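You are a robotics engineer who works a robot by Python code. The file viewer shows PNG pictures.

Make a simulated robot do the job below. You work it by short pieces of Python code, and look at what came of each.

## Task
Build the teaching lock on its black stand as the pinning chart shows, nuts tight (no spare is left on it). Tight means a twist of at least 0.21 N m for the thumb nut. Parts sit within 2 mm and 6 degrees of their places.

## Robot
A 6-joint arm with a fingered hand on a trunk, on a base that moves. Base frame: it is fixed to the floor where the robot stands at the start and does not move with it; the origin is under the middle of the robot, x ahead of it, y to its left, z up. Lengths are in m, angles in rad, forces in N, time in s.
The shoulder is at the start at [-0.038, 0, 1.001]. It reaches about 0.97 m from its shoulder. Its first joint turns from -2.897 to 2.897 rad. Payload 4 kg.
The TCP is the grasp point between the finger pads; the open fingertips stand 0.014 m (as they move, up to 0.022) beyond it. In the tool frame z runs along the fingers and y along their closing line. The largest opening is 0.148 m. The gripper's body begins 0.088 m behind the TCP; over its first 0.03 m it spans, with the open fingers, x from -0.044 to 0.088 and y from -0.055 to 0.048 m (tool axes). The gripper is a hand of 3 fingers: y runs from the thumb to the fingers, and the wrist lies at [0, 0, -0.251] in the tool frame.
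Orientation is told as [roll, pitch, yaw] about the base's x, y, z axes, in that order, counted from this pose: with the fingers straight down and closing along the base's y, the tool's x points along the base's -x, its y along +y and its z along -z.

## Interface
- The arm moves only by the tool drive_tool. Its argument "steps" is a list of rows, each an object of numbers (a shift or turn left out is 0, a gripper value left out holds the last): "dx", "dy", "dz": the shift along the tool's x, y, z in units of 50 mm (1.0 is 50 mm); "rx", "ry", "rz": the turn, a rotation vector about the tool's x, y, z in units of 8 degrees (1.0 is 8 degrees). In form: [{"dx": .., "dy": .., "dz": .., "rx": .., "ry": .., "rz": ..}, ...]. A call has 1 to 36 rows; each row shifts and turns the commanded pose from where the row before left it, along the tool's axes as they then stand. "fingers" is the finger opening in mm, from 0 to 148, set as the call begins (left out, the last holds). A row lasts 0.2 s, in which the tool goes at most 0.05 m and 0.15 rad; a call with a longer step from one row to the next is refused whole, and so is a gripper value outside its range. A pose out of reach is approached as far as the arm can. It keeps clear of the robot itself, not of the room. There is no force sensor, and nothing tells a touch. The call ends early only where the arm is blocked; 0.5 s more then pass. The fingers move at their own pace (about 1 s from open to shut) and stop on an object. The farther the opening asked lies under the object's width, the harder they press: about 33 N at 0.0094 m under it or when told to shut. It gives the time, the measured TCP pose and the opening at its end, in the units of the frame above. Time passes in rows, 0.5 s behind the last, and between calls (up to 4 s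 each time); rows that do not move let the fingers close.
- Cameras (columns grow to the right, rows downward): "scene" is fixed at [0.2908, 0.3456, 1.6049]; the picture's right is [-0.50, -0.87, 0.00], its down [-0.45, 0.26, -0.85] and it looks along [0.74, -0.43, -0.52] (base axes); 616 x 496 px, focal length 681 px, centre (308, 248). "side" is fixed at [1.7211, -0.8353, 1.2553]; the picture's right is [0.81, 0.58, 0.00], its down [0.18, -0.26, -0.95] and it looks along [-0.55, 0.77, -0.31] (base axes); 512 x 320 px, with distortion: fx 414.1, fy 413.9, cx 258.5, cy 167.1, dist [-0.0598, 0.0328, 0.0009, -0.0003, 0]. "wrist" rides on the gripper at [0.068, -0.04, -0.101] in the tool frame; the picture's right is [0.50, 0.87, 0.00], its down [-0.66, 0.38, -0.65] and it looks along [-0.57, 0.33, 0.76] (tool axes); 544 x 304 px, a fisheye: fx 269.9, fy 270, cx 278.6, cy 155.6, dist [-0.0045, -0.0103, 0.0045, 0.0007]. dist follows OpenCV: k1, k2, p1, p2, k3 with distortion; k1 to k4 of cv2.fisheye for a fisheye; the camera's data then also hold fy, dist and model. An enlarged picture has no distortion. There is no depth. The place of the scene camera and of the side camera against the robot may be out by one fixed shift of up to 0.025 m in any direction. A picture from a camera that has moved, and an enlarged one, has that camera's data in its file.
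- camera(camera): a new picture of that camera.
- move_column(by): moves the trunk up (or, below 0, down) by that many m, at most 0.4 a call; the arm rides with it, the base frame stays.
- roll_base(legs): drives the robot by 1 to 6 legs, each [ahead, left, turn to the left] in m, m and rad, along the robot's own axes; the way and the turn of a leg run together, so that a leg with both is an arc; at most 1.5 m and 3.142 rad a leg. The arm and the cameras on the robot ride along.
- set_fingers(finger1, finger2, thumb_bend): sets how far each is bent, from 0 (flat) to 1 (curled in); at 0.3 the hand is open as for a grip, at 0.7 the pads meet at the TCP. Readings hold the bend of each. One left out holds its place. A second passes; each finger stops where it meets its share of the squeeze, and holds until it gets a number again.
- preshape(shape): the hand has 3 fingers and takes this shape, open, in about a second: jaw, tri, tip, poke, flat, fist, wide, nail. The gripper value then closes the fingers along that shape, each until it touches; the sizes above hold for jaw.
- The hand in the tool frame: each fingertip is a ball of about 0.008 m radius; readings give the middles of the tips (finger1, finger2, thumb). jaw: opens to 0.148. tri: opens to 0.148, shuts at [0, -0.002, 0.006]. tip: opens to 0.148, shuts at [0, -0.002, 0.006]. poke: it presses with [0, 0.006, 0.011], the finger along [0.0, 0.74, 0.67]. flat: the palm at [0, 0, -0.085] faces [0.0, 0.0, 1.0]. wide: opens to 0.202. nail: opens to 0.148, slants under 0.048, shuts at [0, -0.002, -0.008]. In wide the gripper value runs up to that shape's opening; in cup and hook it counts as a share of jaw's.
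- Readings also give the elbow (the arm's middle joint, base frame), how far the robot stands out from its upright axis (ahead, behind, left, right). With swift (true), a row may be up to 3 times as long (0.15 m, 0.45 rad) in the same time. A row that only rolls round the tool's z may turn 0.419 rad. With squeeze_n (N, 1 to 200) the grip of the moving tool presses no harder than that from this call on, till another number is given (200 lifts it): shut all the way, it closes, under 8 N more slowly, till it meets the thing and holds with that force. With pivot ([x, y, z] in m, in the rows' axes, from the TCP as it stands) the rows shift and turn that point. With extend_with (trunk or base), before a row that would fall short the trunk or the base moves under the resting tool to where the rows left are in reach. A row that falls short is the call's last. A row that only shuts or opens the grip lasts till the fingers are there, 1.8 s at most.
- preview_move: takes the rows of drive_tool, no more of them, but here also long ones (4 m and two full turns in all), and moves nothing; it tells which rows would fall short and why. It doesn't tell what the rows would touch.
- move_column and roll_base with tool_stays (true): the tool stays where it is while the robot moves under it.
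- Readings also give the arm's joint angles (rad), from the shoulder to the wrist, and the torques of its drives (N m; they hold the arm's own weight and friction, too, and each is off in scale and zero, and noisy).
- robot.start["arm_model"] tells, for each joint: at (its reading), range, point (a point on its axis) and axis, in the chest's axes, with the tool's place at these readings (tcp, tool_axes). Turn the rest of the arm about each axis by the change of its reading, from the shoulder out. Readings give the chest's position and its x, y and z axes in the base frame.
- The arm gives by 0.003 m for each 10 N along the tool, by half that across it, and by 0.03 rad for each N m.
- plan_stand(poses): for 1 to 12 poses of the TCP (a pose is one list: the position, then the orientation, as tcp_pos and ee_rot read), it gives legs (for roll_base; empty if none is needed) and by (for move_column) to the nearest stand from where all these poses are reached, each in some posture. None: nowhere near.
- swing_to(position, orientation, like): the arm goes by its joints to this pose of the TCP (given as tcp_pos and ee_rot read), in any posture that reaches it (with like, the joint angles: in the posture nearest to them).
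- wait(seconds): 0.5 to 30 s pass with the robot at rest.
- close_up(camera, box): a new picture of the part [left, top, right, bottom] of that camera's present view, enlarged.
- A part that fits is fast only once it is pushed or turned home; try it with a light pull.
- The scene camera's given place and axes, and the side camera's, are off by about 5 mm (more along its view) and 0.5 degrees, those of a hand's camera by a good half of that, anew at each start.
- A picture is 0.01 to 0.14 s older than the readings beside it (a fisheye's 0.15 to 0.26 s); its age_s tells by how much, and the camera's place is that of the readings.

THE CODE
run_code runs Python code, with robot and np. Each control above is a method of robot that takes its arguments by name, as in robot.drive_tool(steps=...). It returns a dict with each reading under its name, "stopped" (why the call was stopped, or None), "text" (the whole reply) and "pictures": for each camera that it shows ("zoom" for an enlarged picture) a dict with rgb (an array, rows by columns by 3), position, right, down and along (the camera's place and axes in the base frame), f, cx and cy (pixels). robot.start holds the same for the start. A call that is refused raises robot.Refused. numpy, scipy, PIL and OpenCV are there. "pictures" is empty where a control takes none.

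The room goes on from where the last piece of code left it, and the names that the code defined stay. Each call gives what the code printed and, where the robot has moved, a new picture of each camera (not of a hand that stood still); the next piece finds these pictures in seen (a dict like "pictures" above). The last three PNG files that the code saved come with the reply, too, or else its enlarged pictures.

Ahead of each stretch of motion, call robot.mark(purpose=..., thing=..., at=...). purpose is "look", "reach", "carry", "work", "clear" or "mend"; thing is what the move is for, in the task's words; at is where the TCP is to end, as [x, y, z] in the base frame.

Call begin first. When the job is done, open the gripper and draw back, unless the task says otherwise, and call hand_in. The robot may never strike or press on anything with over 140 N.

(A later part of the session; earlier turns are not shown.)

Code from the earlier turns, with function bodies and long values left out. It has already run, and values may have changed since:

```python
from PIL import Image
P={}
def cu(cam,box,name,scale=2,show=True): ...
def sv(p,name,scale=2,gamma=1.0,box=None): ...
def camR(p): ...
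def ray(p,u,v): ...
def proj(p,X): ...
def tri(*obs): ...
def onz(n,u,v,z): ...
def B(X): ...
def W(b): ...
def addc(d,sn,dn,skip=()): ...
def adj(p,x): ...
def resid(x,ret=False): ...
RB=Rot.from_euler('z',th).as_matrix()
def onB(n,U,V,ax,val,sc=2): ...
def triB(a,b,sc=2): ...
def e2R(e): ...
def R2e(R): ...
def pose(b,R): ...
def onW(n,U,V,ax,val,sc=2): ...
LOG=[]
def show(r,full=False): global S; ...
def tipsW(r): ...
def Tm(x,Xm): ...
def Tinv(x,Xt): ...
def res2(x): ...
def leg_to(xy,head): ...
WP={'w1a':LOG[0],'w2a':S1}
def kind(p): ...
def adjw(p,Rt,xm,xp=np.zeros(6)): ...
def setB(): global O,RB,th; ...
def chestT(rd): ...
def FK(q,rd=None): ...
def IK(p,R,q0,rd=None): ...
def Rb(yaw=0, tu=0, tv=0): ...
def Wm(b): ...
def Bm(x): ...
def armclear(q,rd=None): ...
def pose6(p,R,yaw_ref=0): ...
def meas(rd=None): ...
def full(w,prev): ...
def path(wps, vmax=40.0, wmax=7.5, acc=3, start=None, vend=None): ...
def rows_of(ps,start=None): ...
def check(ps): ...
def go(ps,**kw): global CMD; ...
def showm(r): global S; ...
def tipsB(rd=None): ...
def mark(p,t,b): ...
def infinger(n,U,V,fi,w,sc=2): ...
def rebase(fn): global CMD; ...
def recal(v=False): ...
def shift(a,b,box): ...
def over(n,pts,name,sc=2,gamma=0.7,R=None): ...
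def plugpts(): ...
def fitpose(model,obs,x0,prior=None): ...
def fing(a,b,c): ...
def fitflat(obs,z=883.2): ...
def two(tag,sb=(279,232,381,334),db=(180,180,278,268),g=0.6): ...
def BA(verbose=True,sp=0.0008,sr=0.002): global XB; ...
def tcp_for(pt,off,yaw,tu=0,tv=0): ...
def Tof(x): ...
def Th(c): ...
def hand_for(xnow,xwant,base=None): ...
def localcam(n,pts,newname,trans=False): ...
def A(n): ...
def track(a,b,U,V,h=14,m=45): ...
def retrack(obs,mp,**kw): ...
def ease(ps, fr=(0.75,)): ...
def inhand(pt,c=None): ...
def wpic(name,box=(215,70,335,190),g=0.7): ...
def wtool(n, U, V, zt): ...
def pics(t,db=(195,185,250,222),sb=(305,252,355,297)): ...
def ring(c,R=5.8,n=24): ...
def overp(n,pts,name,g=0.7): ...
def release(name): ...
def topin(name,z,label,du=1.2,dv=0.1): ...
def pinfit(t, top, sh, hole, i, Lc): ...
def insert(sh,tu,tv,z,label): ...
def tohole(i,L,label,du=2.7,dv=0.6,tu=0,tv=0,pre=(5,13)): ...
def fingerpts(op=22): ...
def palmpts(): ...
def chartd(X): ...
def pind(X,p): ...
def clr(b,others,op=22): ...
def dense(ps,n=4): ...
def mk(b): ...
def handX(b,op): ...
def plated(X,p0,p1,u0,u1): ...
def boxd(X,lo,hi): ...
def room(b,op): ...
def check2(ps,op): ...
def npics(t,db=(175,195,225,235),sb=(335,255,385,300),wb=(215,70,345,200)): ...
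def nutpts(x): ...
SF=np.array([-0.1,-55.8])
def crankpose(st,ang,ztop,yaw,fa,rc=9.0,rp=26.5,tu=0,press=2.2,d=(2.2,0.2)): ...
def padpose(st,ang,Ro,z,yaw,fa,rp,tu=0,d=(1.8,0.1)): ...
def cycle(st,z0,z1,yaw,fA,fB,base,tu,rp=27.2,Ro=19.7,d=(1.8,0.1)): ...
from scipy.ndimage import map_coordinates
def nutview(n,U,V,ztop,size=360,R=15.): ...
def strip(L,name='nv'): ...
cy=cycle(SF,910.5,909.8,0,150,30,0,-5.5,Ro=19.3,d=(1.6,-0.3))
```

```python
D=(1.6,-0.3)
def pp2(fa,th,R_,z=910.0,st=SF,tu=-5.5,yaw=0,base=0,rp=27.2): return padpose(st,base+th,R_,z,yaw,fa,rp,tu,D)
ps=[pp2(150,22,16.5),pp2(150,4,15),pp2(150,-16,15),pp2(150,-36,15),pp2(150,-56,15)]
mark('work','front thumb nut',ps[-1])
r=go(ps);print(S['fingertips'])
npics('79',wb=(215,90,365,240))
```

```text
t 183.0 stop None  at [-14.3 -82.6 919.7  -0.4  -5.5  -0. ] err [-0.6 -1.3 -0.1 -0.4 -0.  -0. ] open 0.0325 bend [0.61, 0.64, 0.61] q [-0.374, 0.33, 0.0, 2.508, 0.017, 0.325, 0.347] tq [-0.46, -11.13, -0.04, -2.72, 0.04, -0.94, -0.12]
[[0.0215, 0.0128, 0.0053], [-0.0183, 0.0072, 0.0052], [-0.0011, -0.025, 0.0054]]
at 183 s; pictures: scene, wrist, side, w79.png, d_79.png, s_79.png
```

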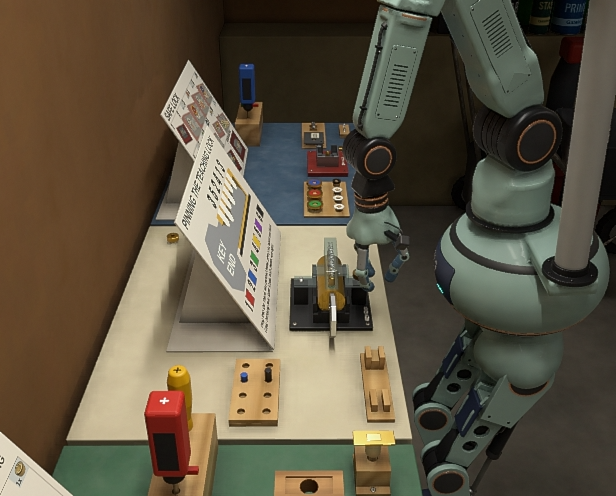

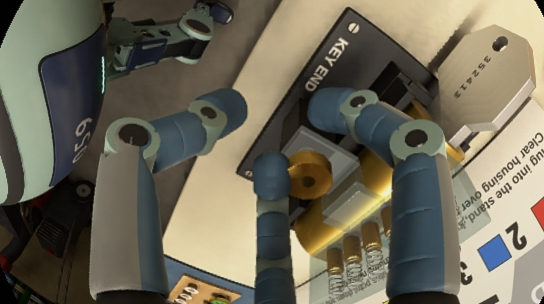

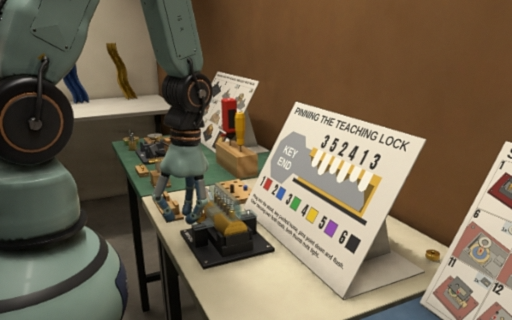

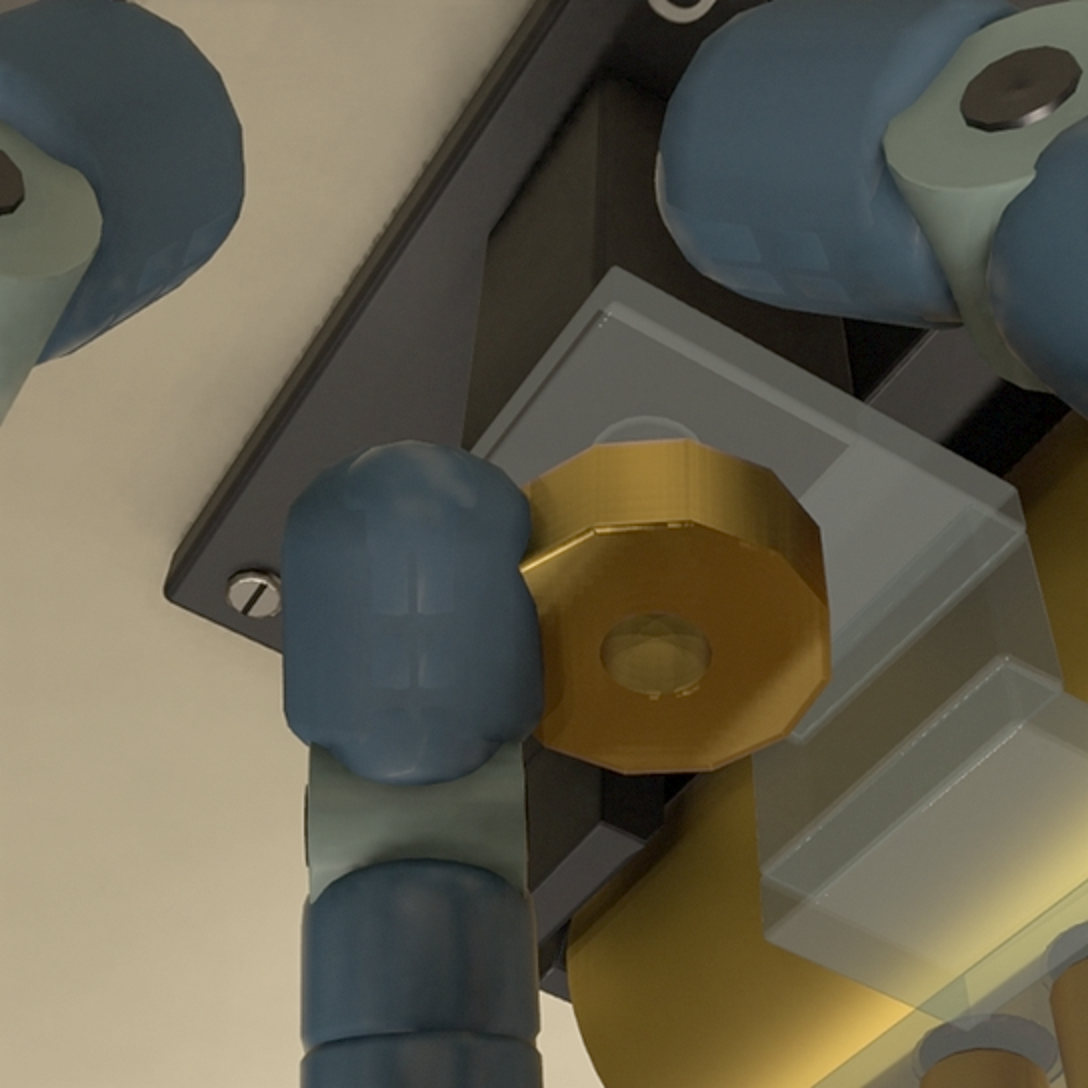

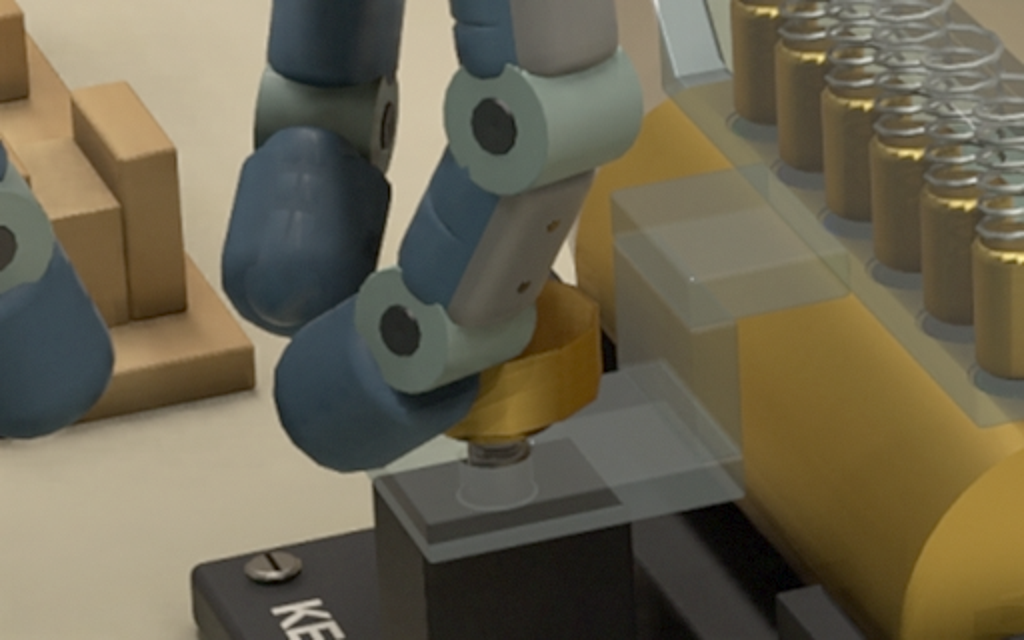

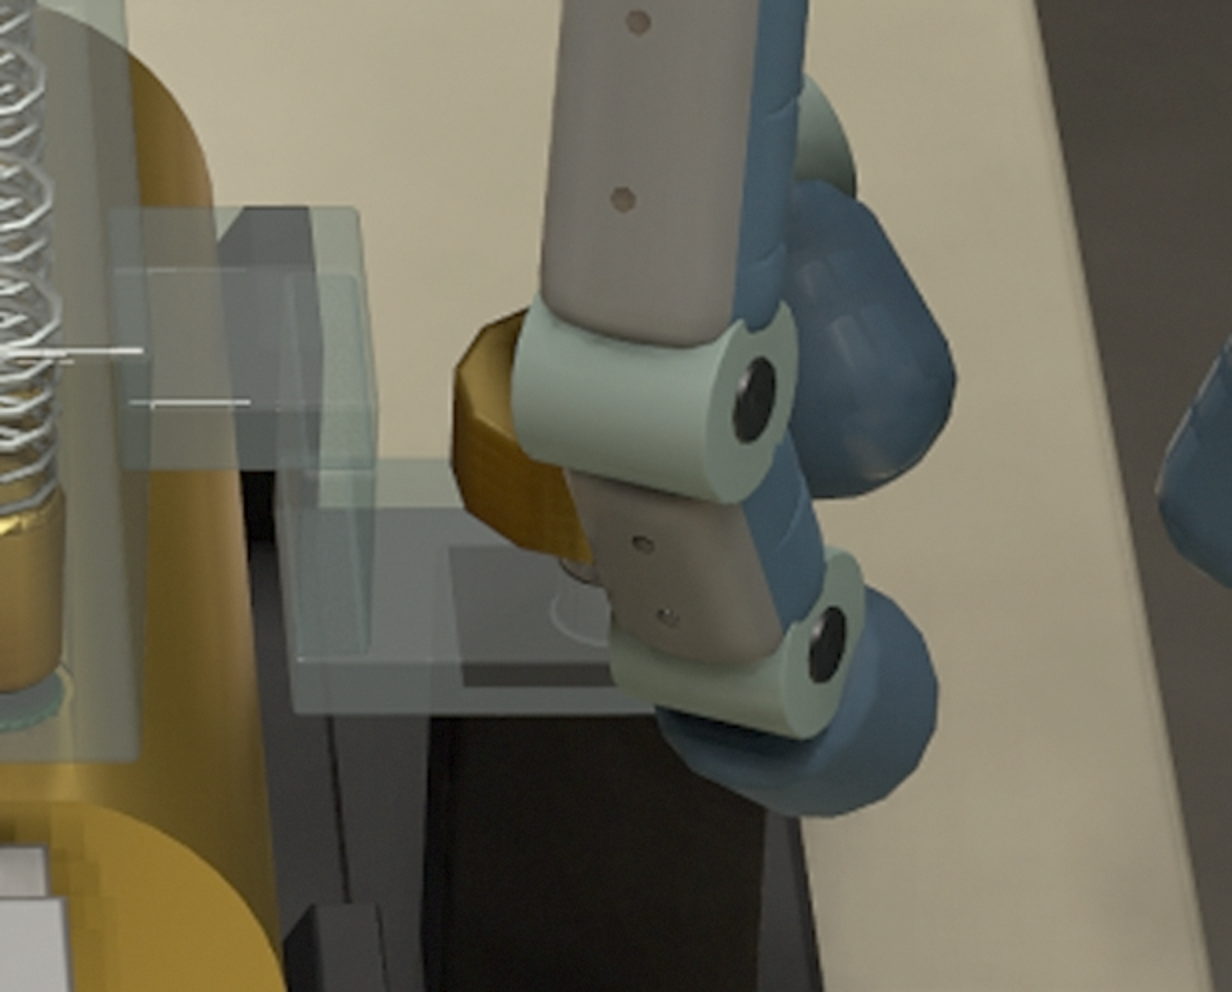

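```python
cu('wrist',[285,158,333,206],'w79b',show=False);WP['w79b']=S;sv(P['w79b'],'w79b',2,0.7)
strip([('w78',586,654,915.9),('w79',656,656,915.7)])
a=P['d_78']['rgb'].astype(float);b_=P['d_79']['rgb'].astype(float)
Image.fromarray(np.hstack([P[n]['rgb'][150:250,230:320] for n in ('d_71','d_77','d_78','d_79')])).resize((1440,400),Image.BICUBIC).save('cmp.png')
```

```text
[array([  1.4, -55.7, 915.9]), array([  0.4, -55.8, 915.7])]
at 183 s; pictures: w79b.png, nv.png, cmp.png
```

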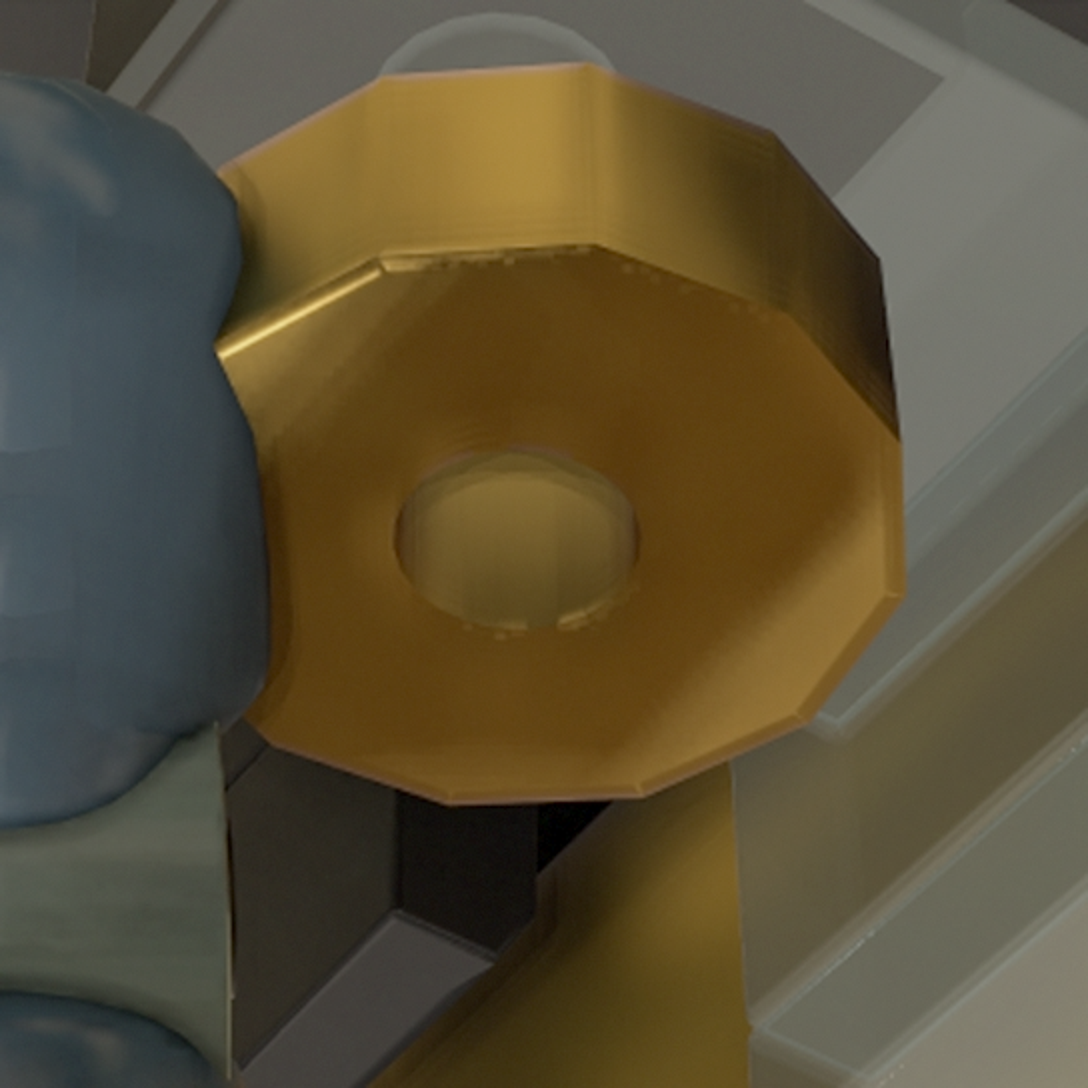

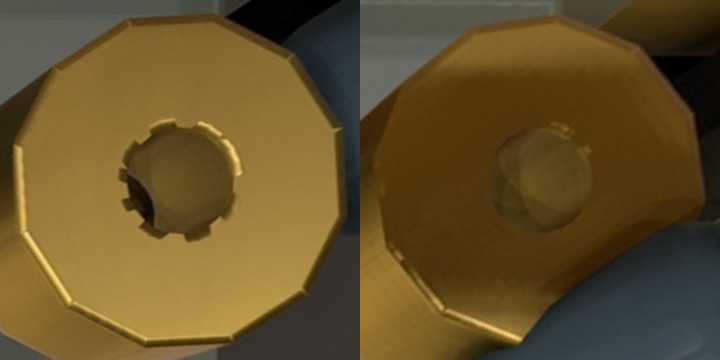

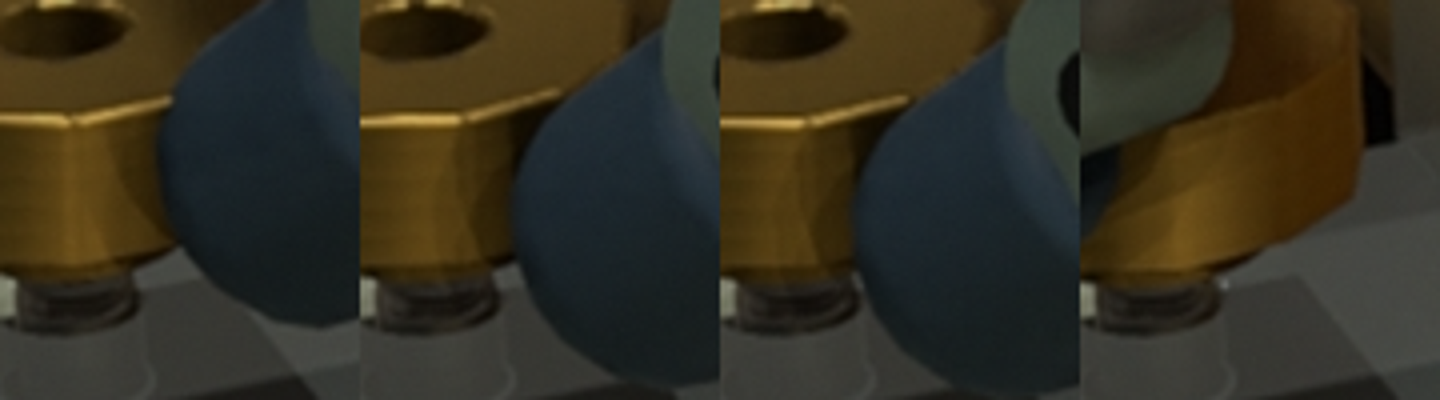

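```python
def halfB(z,**k):
    e=pp2(150,-66,22,z,**k);s=pp2(30,-124,22.3,z,**k)
    return [e,(e+s)/2,s,pp2(30,-132,14.5,z,**k),pp2(30,-152,14.5,z,**k),pp2(30,-172,14.5,z,**k),pp2(30,-192,15,z,**k),pp2(30,-212,15.5,z,**k)]
def midp(z,**k): return (pp2(30,-204,24,z,**k)+pp2(150,24,24,z,**k))/2
ps=halfB(909.8)+[midp(909.6)]
check2(ps,33)
r=go(ps);print(S['fingertips'])
npics('80')
```

```text
[-13.1 -88.9 919.6   0.   -5.5   0. ] [-0.37  0.32  2.53  0.02  0.31  0.34]  325 {'chart': 178.7, 'brace': 271.4, 'wall': 456.1, 'body': 34.6, 'strap': 27.5}
[ -0.3 -88.1 919.6   0.   -5.5   0. ] [-0.33  0.32  2.54  0.02  0.31  0.3 ]  324 {'chart': 178.0, 'brace': 270.6, 'wall': 455.3, 'body': 33.8, 'strap': 30.1}
[ 12.6 -87.3 919.6   0.   -5.5   0. ] [-0.29  0.31  2.55  0.02  0.3   0.26]  323 {'chart': 177.2, 'brace': 269.8, 'wall': 454.5, 'body': 33.0, 'strap': 26.2}
[ 15.4 -79.6 919.6   0.   -5.5   0. ] [-0.27  0.32  2.53  0.01  0.31  0.24]  316 {'chart': 170.1, 'brace': 262.1, 'wall': 446.8, 'body': 25.3, 'strap': 18.8}
[ 12.3 -75.6 919.6   0.   -5.5   0. ] [-0.28  0.33  2.51  0.01  0.32  0.25]  312 {'chart': 166.4, 'brace': 258.2, 'wall': 442.8, 'body': 21.3, 'strap': 15.5}
[ 10.7 -70.8 919.6   0.   -5.5   0. ] [-0.28  0.33  2.5   0.01  0.33  0.25]  307 {'chart': 162.0, 'brace': 253.4, 'wall': 438.0, 'body': 16.5, 'strap': 11.1}
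[ 10.4 -65.7 919.6   0.   -5.5   0. ] [-0.28  0.34  2.48  0.01  0.34  0.25]  302 {'chart': 157.4, 'brace': 248.3, 'wall': 432.9, 'body': 11.4, 'strap': 6.3}
[ 11.9 -60.6 919.6   0.   -5.5   0. ] [-0.27  0.35  2.47  0.01  0.35  0.24]  297 {'chart': 152.8, 'brace': 243.2, 'wall': 427.8, 'body': 6.3, 'strap': 1.2}
[  1.5 -59.1 919.4   0.   -5.5   0. ] [-0.3   0.35  2.45  0.01  0.36  0.27]  295 {'chart': 151.3, 'brace': 241.7, 'wall': 426.3, 'body': 4.7, 'strap': 4.7}
t 185.4 stop None  at [ -1.3 -58.6 919.2  -0.3  -5.4   0. ] err [-2.8  0.4 -0.2 -0.3  0.1  0. ] open 0.034 bend [0.61, 0.61, 0.61] q [-0.307, 0.351, 0.0, 2.454, 0.012, 0.356, 0.284] tq [0.26, -11.43, -0.05, -1.5, 0.06, 0.01, -0.01]
[[0.0199, 0.0146, 0.0064], [-0.0225, 0.0114, 0.0058], [-0.0011, -0.025, 0.0054]]
at 185 s; pictures: scene, wrist, side, w80.png, d_80.png, s_80.png
```

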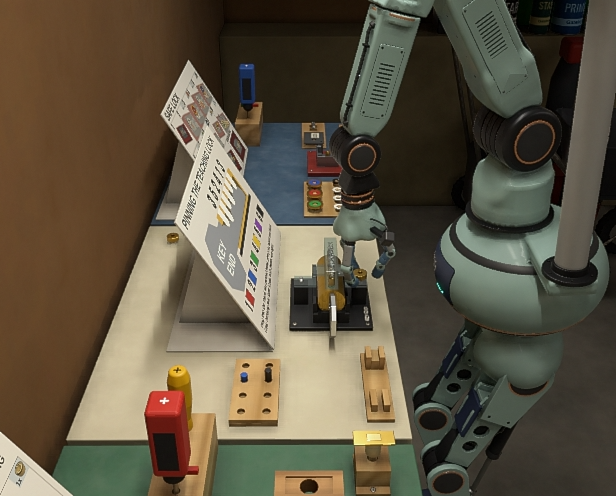

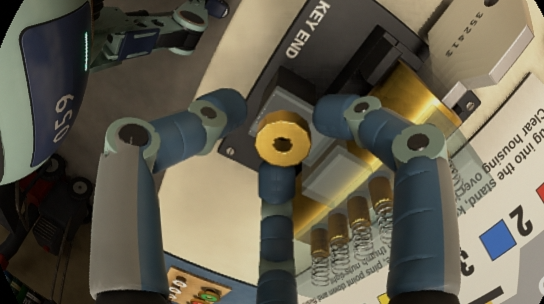

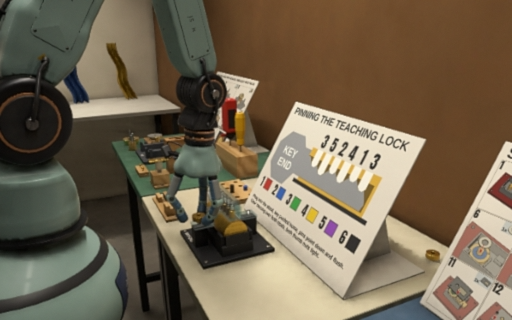

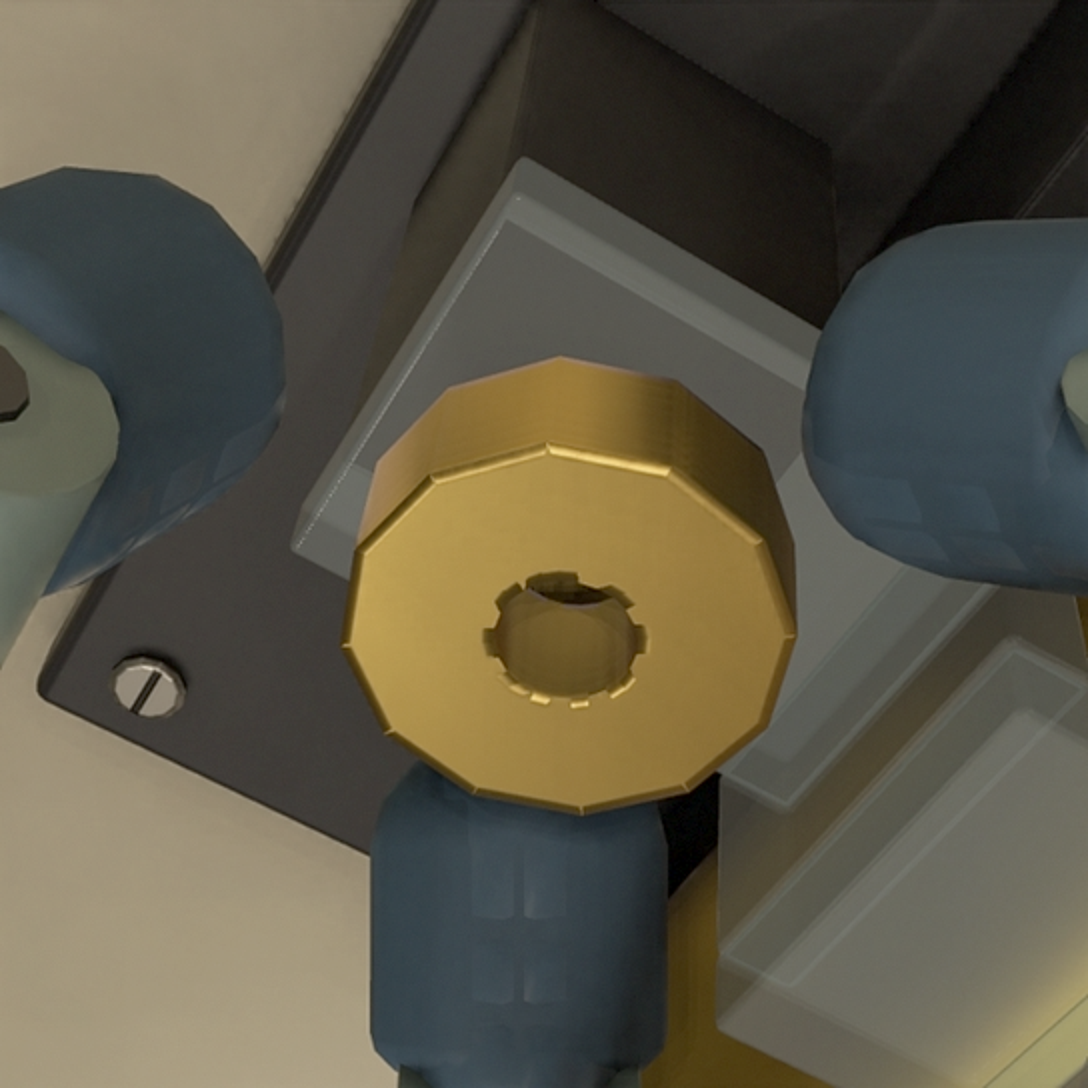

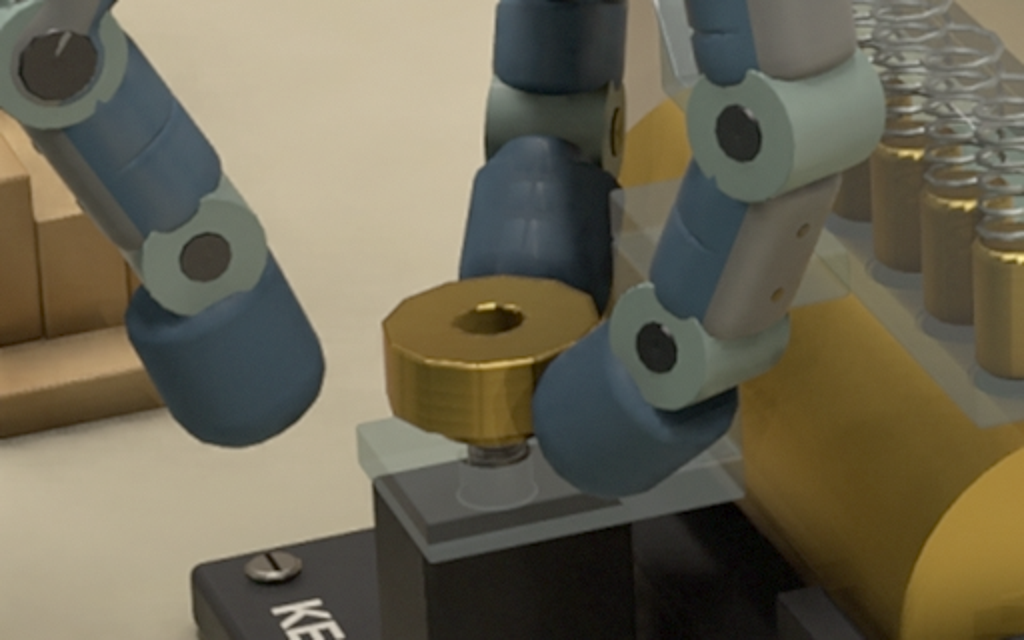

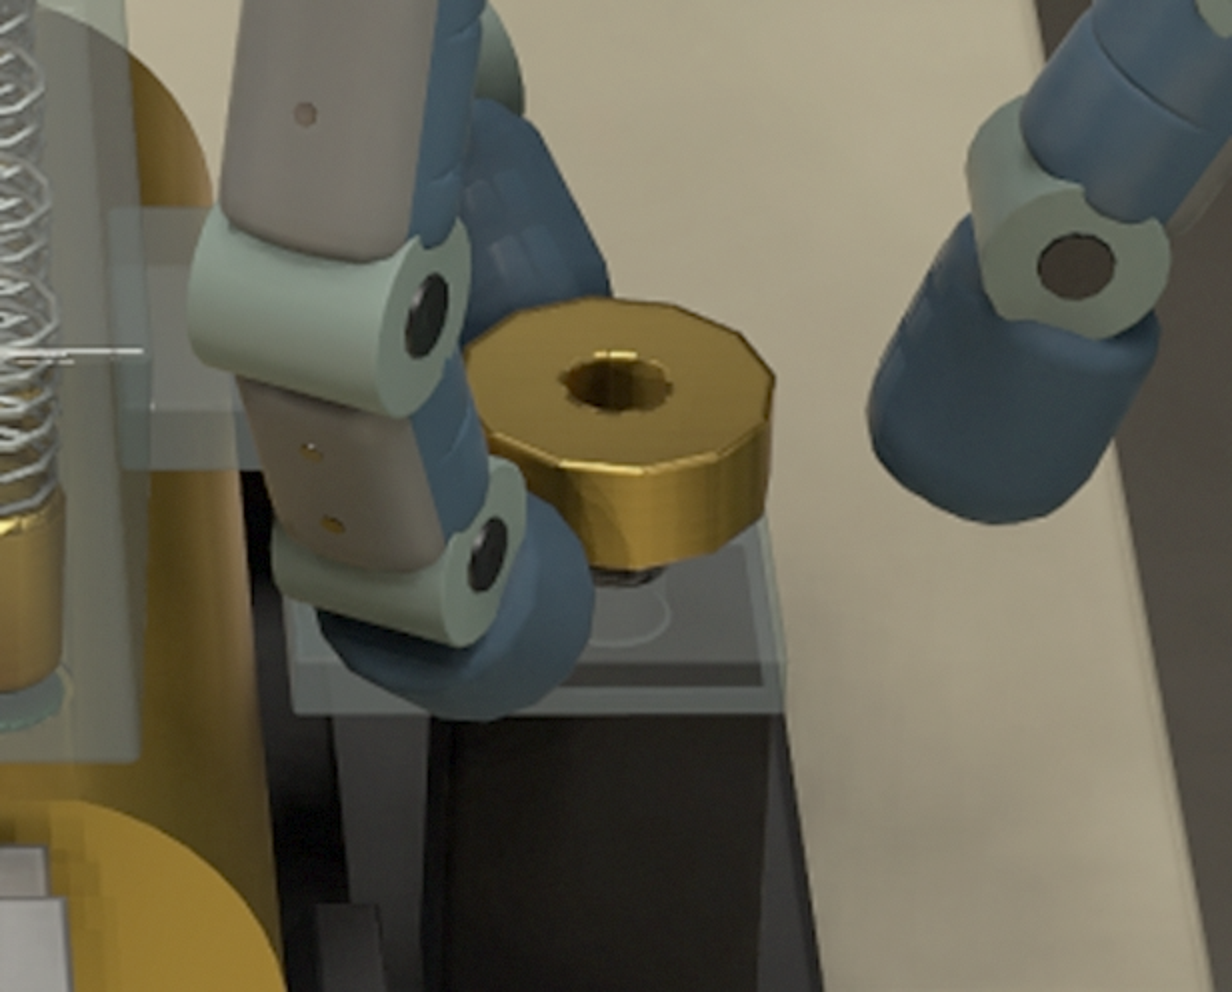

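```python
strip([('w71',524,615,916.1),('w78',586,654,915.9),('w80',566,638,915.4)])
print(triB(('d_80',490,319),('s_80',615,382)))
```

```text
[array([  0.5, -55.1, 916.1]), array([  1.4, -55.7, 915.9]), array([ -0.4, -56.4, 915.4])]
(array([ -0.2, -55.8, 915.4]), np.float64(0.06))
at 185 s; pictures: nv.png
```

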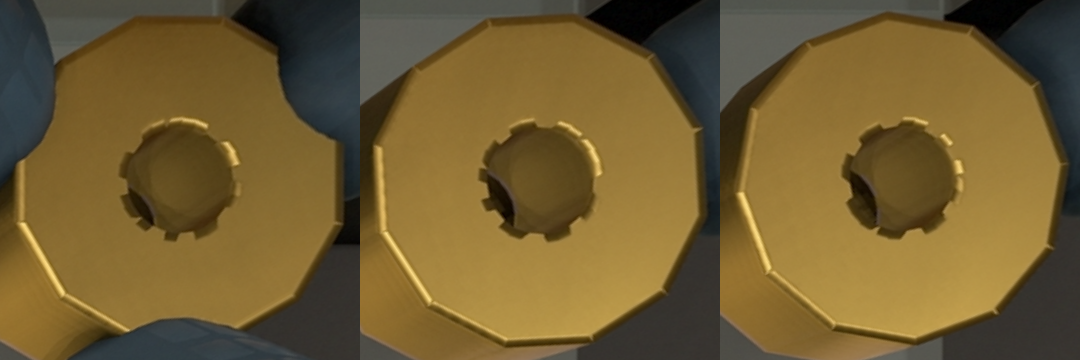

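```python
def cyc(z,fA=150,fB=30,**k):
    e=pp2(fA,-66,22,z,**k);s=pp2(fB,-124,22.3,z,**k)
    m=(pp2(fB,-202,24,z,**k)+pp2(fA,22,24,z,**k))/2
    return [pp2(fA,20,15.5,z,**k),pp2(fA,-5,14.3,z,**k),pp2(fA,-31,14.2,z,**k),pp2(fA,-57,14.2,z,**k),e,(e+s)/2,s,
            pp2(fB,-133,14,z,**k),pp2(fB,-158,14,z,**k),pp2(fB,-183,14.3,z,**k),pp2(fB,-208,15,z,**k),m]
ps=cyc(909.5)+cyc(909.2)+cyc(908.9)
mark('work','front thumb nut',ps[-1])
r=go(ps);print(S['fingertips'])
npics('81')
```

```text
t 193.1 stop None  at [  1.4 -58.3 919.   -0.3  -5.4   0. ] err [-0.1  1.5  0.3 -0.3  0.1  0. ] open 0.0333 bend [0.61, 0.61, 0.61] q [-0.304, 0.353, 0.0, 2.456, 0.014, 0.353, 0.279] tq [0.1, -11.44, -0.14, -1.4, 0.02, 0.0, -0.04]
[[0.0199, 0.0146, 0.0064], [-0.0208, 0.0128, 0.006], [-0.0011, -0.025, 0.0054]]
at 193 s; pictures: scene, wrist, side, w81.png, d_81.png, s_81.png
```

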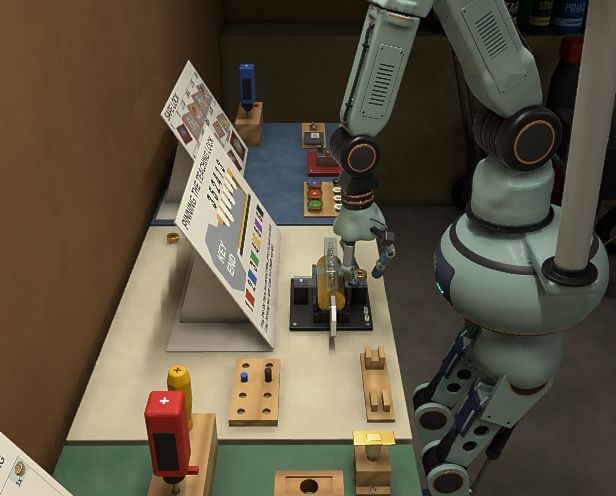

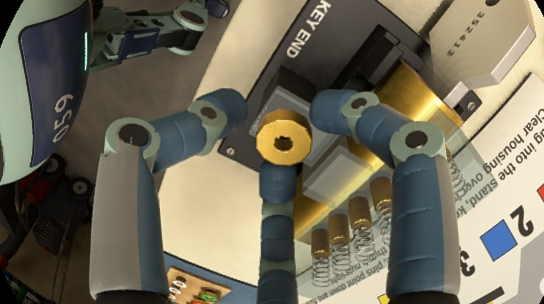

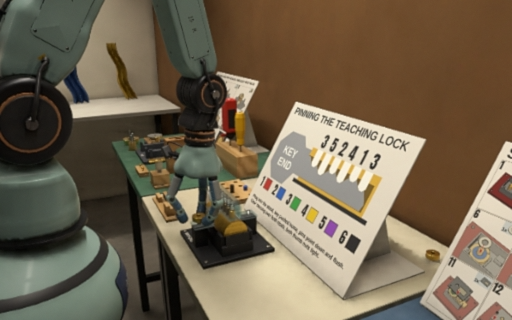

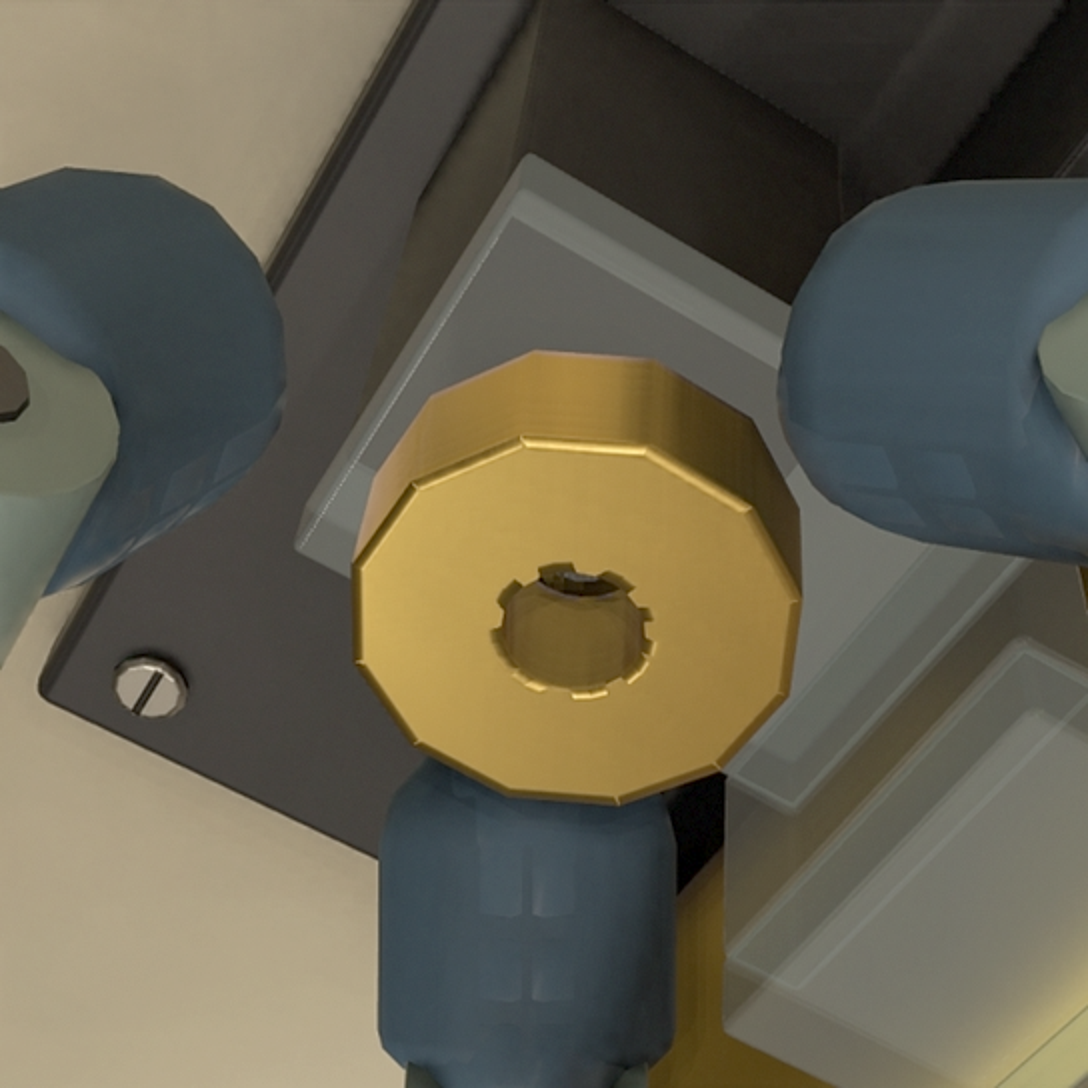

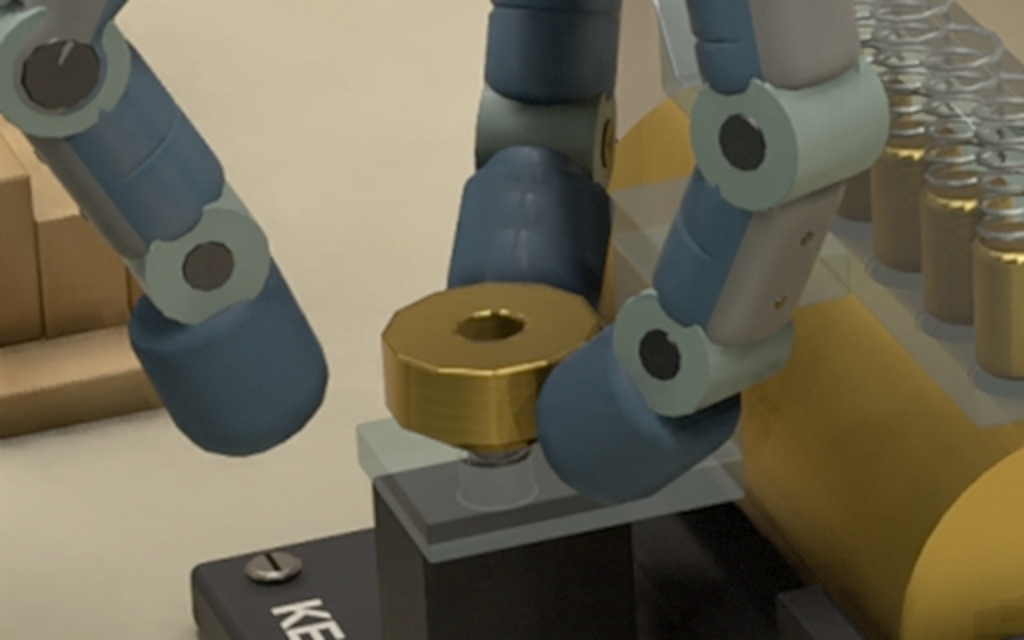

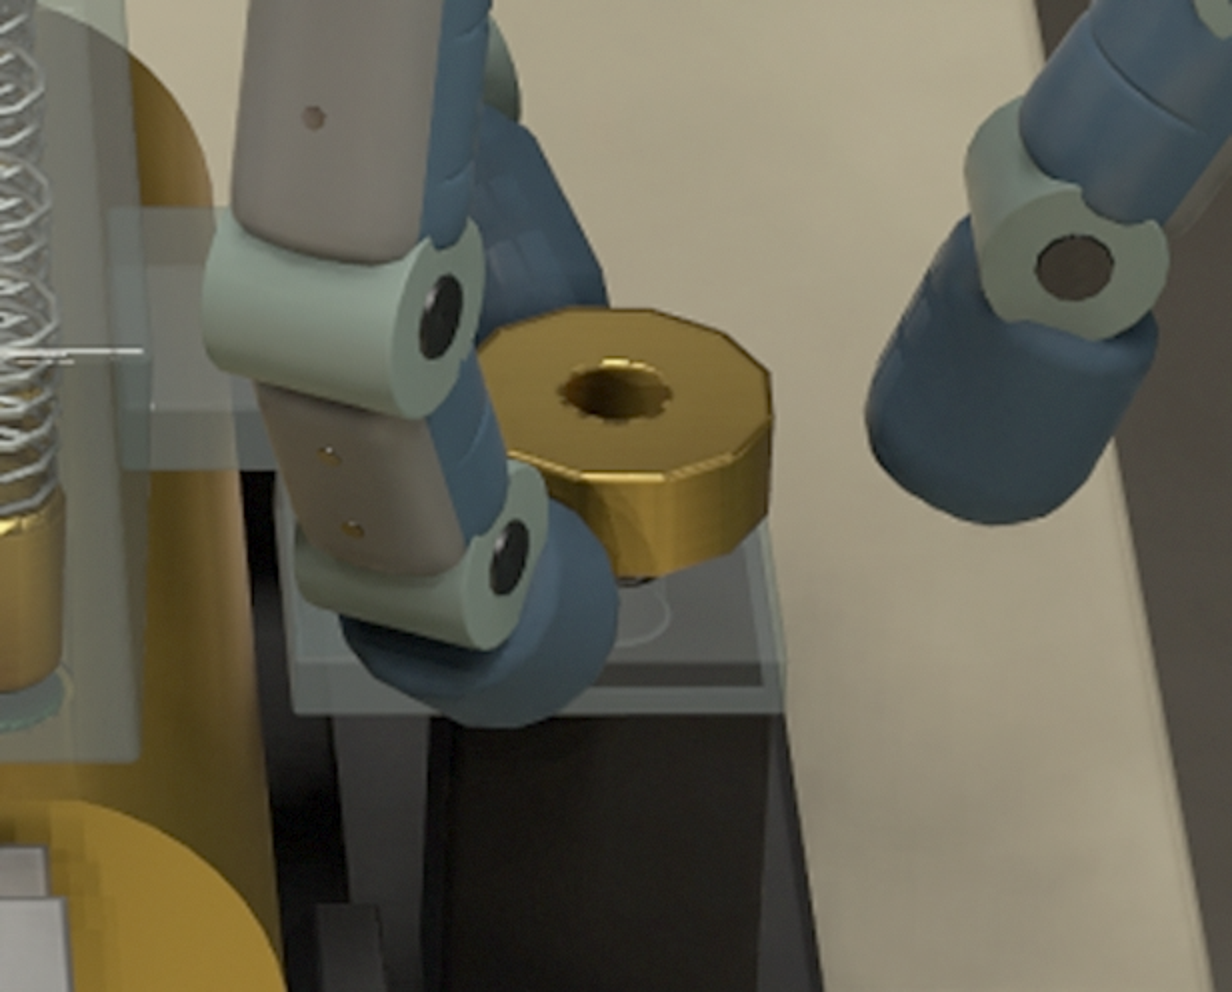

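```python
strip([('w71',524,615,916.1),('w80',566,638,915.4),('w81',573,629,914.4)])
print(triB(('d_81',491,326),('s_81',614,392)))
```

```text
[array([  0.5, -55.1, 916.1]), array([ -0.4, -56.4, 915.4]), array([  0.4, -57.6, 914.4])]
(array([ -0.2, -55.8, 914.4]), np.float64(0.04))
at 193 s; pictures: nv.png
```

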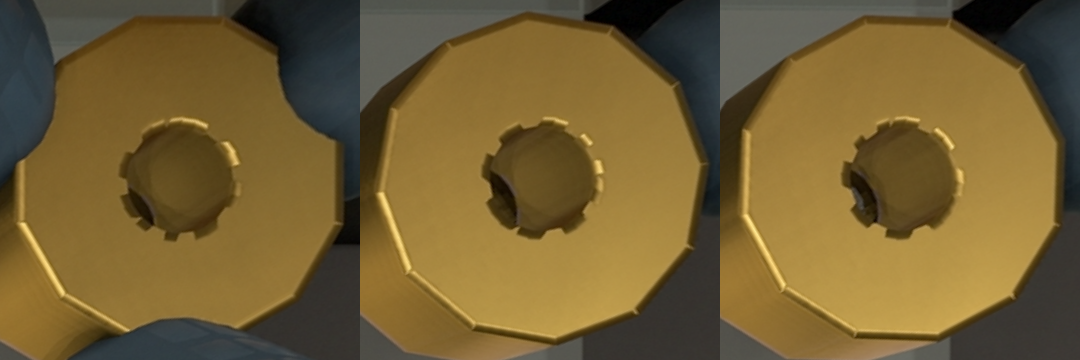

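```python
def longstroke(z,Rc=12,fA=150,**k):
    return [pp2(fA,20,14.5,z,**k),pp2(fA,10,Rc+.5,z,**k)]+[pp2(fA,t,Rc,z+ (1.2 if t<-90 else 0),**k) for t in (-12,-34,-56,-78,-100,-122,-144,-166,-188)]
ps=longstroke(910);check2(ps,33)
mark('work','front thumb nut',ps[-1])
r=go(ps);print(S['fingertips'])
npics('82',wb=(215,100,365,250))
```

```text
[ -8.4 -63.9 919.8   0.   -5.5   0. ] [-0.33  0.35  2.46  0.02  0.35  0.3 ]  300 {'chart': 155.8, 'brace': 246.5, 'wall': 431.1, 'body': 9.5, 'strap': 5.1}
[ -9.7 -66.7 919.8   0.   -5.5   0. ] [-0.34  0.35  2.47  0.02  0.35  0.31]  303 {'chart': 158.3, 'brace': 249.3, 'wall': 433.9, 'body': 12.3, 'strap': 7.3}
[-10.3 -71.3 919.8   0.   -5.5   0. ] [-0.35  0.34  2.48  0.02  0.34  0.31]  308 {'chart': 162.6, 'brace': 253.9, 'wall': 438.5, 'body': 17.0, 'strap': 11.6}
[-12.1 -75.5 919.8   0.   -5.5   0. ] [-0.36  0.34  2.49  0.02  0.33  0.32]  312 {'chart': 166.4, 'brace': 258.1, 'wall': 442.7, 'body': 21.2, 'strap': 15.4}
[-15.3 -78.8 919.8   0.   -5.5   0. ] [-0.37  0.34  2.5   0.02  0.33  0.34]  315 {'chart': 169.4, 'brace': 261.3, 'wall': 446.0, 'body': 24.5, 'strap': 18.1}
[-19.6 -80.6 919.8   0.   -5.5   0. ] [-0.38  0.34  2.5   0.02  0.33  0.35]  317 {'chart': 171.0, 'brace': 263.1, 'wall': 447.8, 'body': 26.2, 'strap': 19.6}
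[-24.1 -80.6 921.    0.   -5.5   0. ] [-0.4   0.33  2.49  0.02  0.34  0.36]  317 {'chart': 171.6, 'brace': 263.3, 'wall': 447.8, 'body': 26.4, 'strap': 20.2}
[-28.4 -79.  921.    0.   -5.5   0. ] [-0.41  0.34  2.48  0.02  0.34  0.37]  315 {'chart': 170.1, 'brace': 261.7, 'wall': 446.2, 'body': 24.7, 'strap': 18.8}
[-31.8 -75.9 921.    0.   -5.5   0. ] [-0.42  0.34  2.47  0.02  0.35  0.38]  312 {'chart': 167.2, 'brace': 258.6, 'wall': 443.1, 'body': 21.6, 'strap': 16.0}
[-33.7 -71.7 921.    0.   -5.5   0. ] [-0.42  0.35  2.46  0.02  0.36  0.38]  308 {'chart': 163.4, 'brace': 254.4, 'wall': 438.9, 'body': 17.5, 'strap': 12.0}
[-33.9 -67.2 921.    0.   -5.5   0. ] [-0.41  0.35  2.44  0.02  0.37  0.38]  304 {'chart': 159.3, 'brace': 249.9, 'wall': 434.4, 'body': 12.9, 'strap': 7.7}
t 195.8 stop None  at [-38.4 -69.  923.4  -0.2  -5.3  -0.2] err [-4.5 -1.8  2.4 -0.2  0.2 -0.2] open 0.033 bend [0.61, 0.64, 0.61] q [-0.428, 0.347, 0.0, 2.442, 0.009, 0.372, 0.408] tq [1.76, -9.06, 0.0, -1.42, -0.44, -0.16, 0.01]
[[0.0209, 0.0119, 0.0059], [-0.0174, 0.0117, 0.0046], [-0.0011, -0.025, 0.0054]]
at 196 s; pictures: scene, wrist, side, w82.png, d_82.png, s_82.png
```

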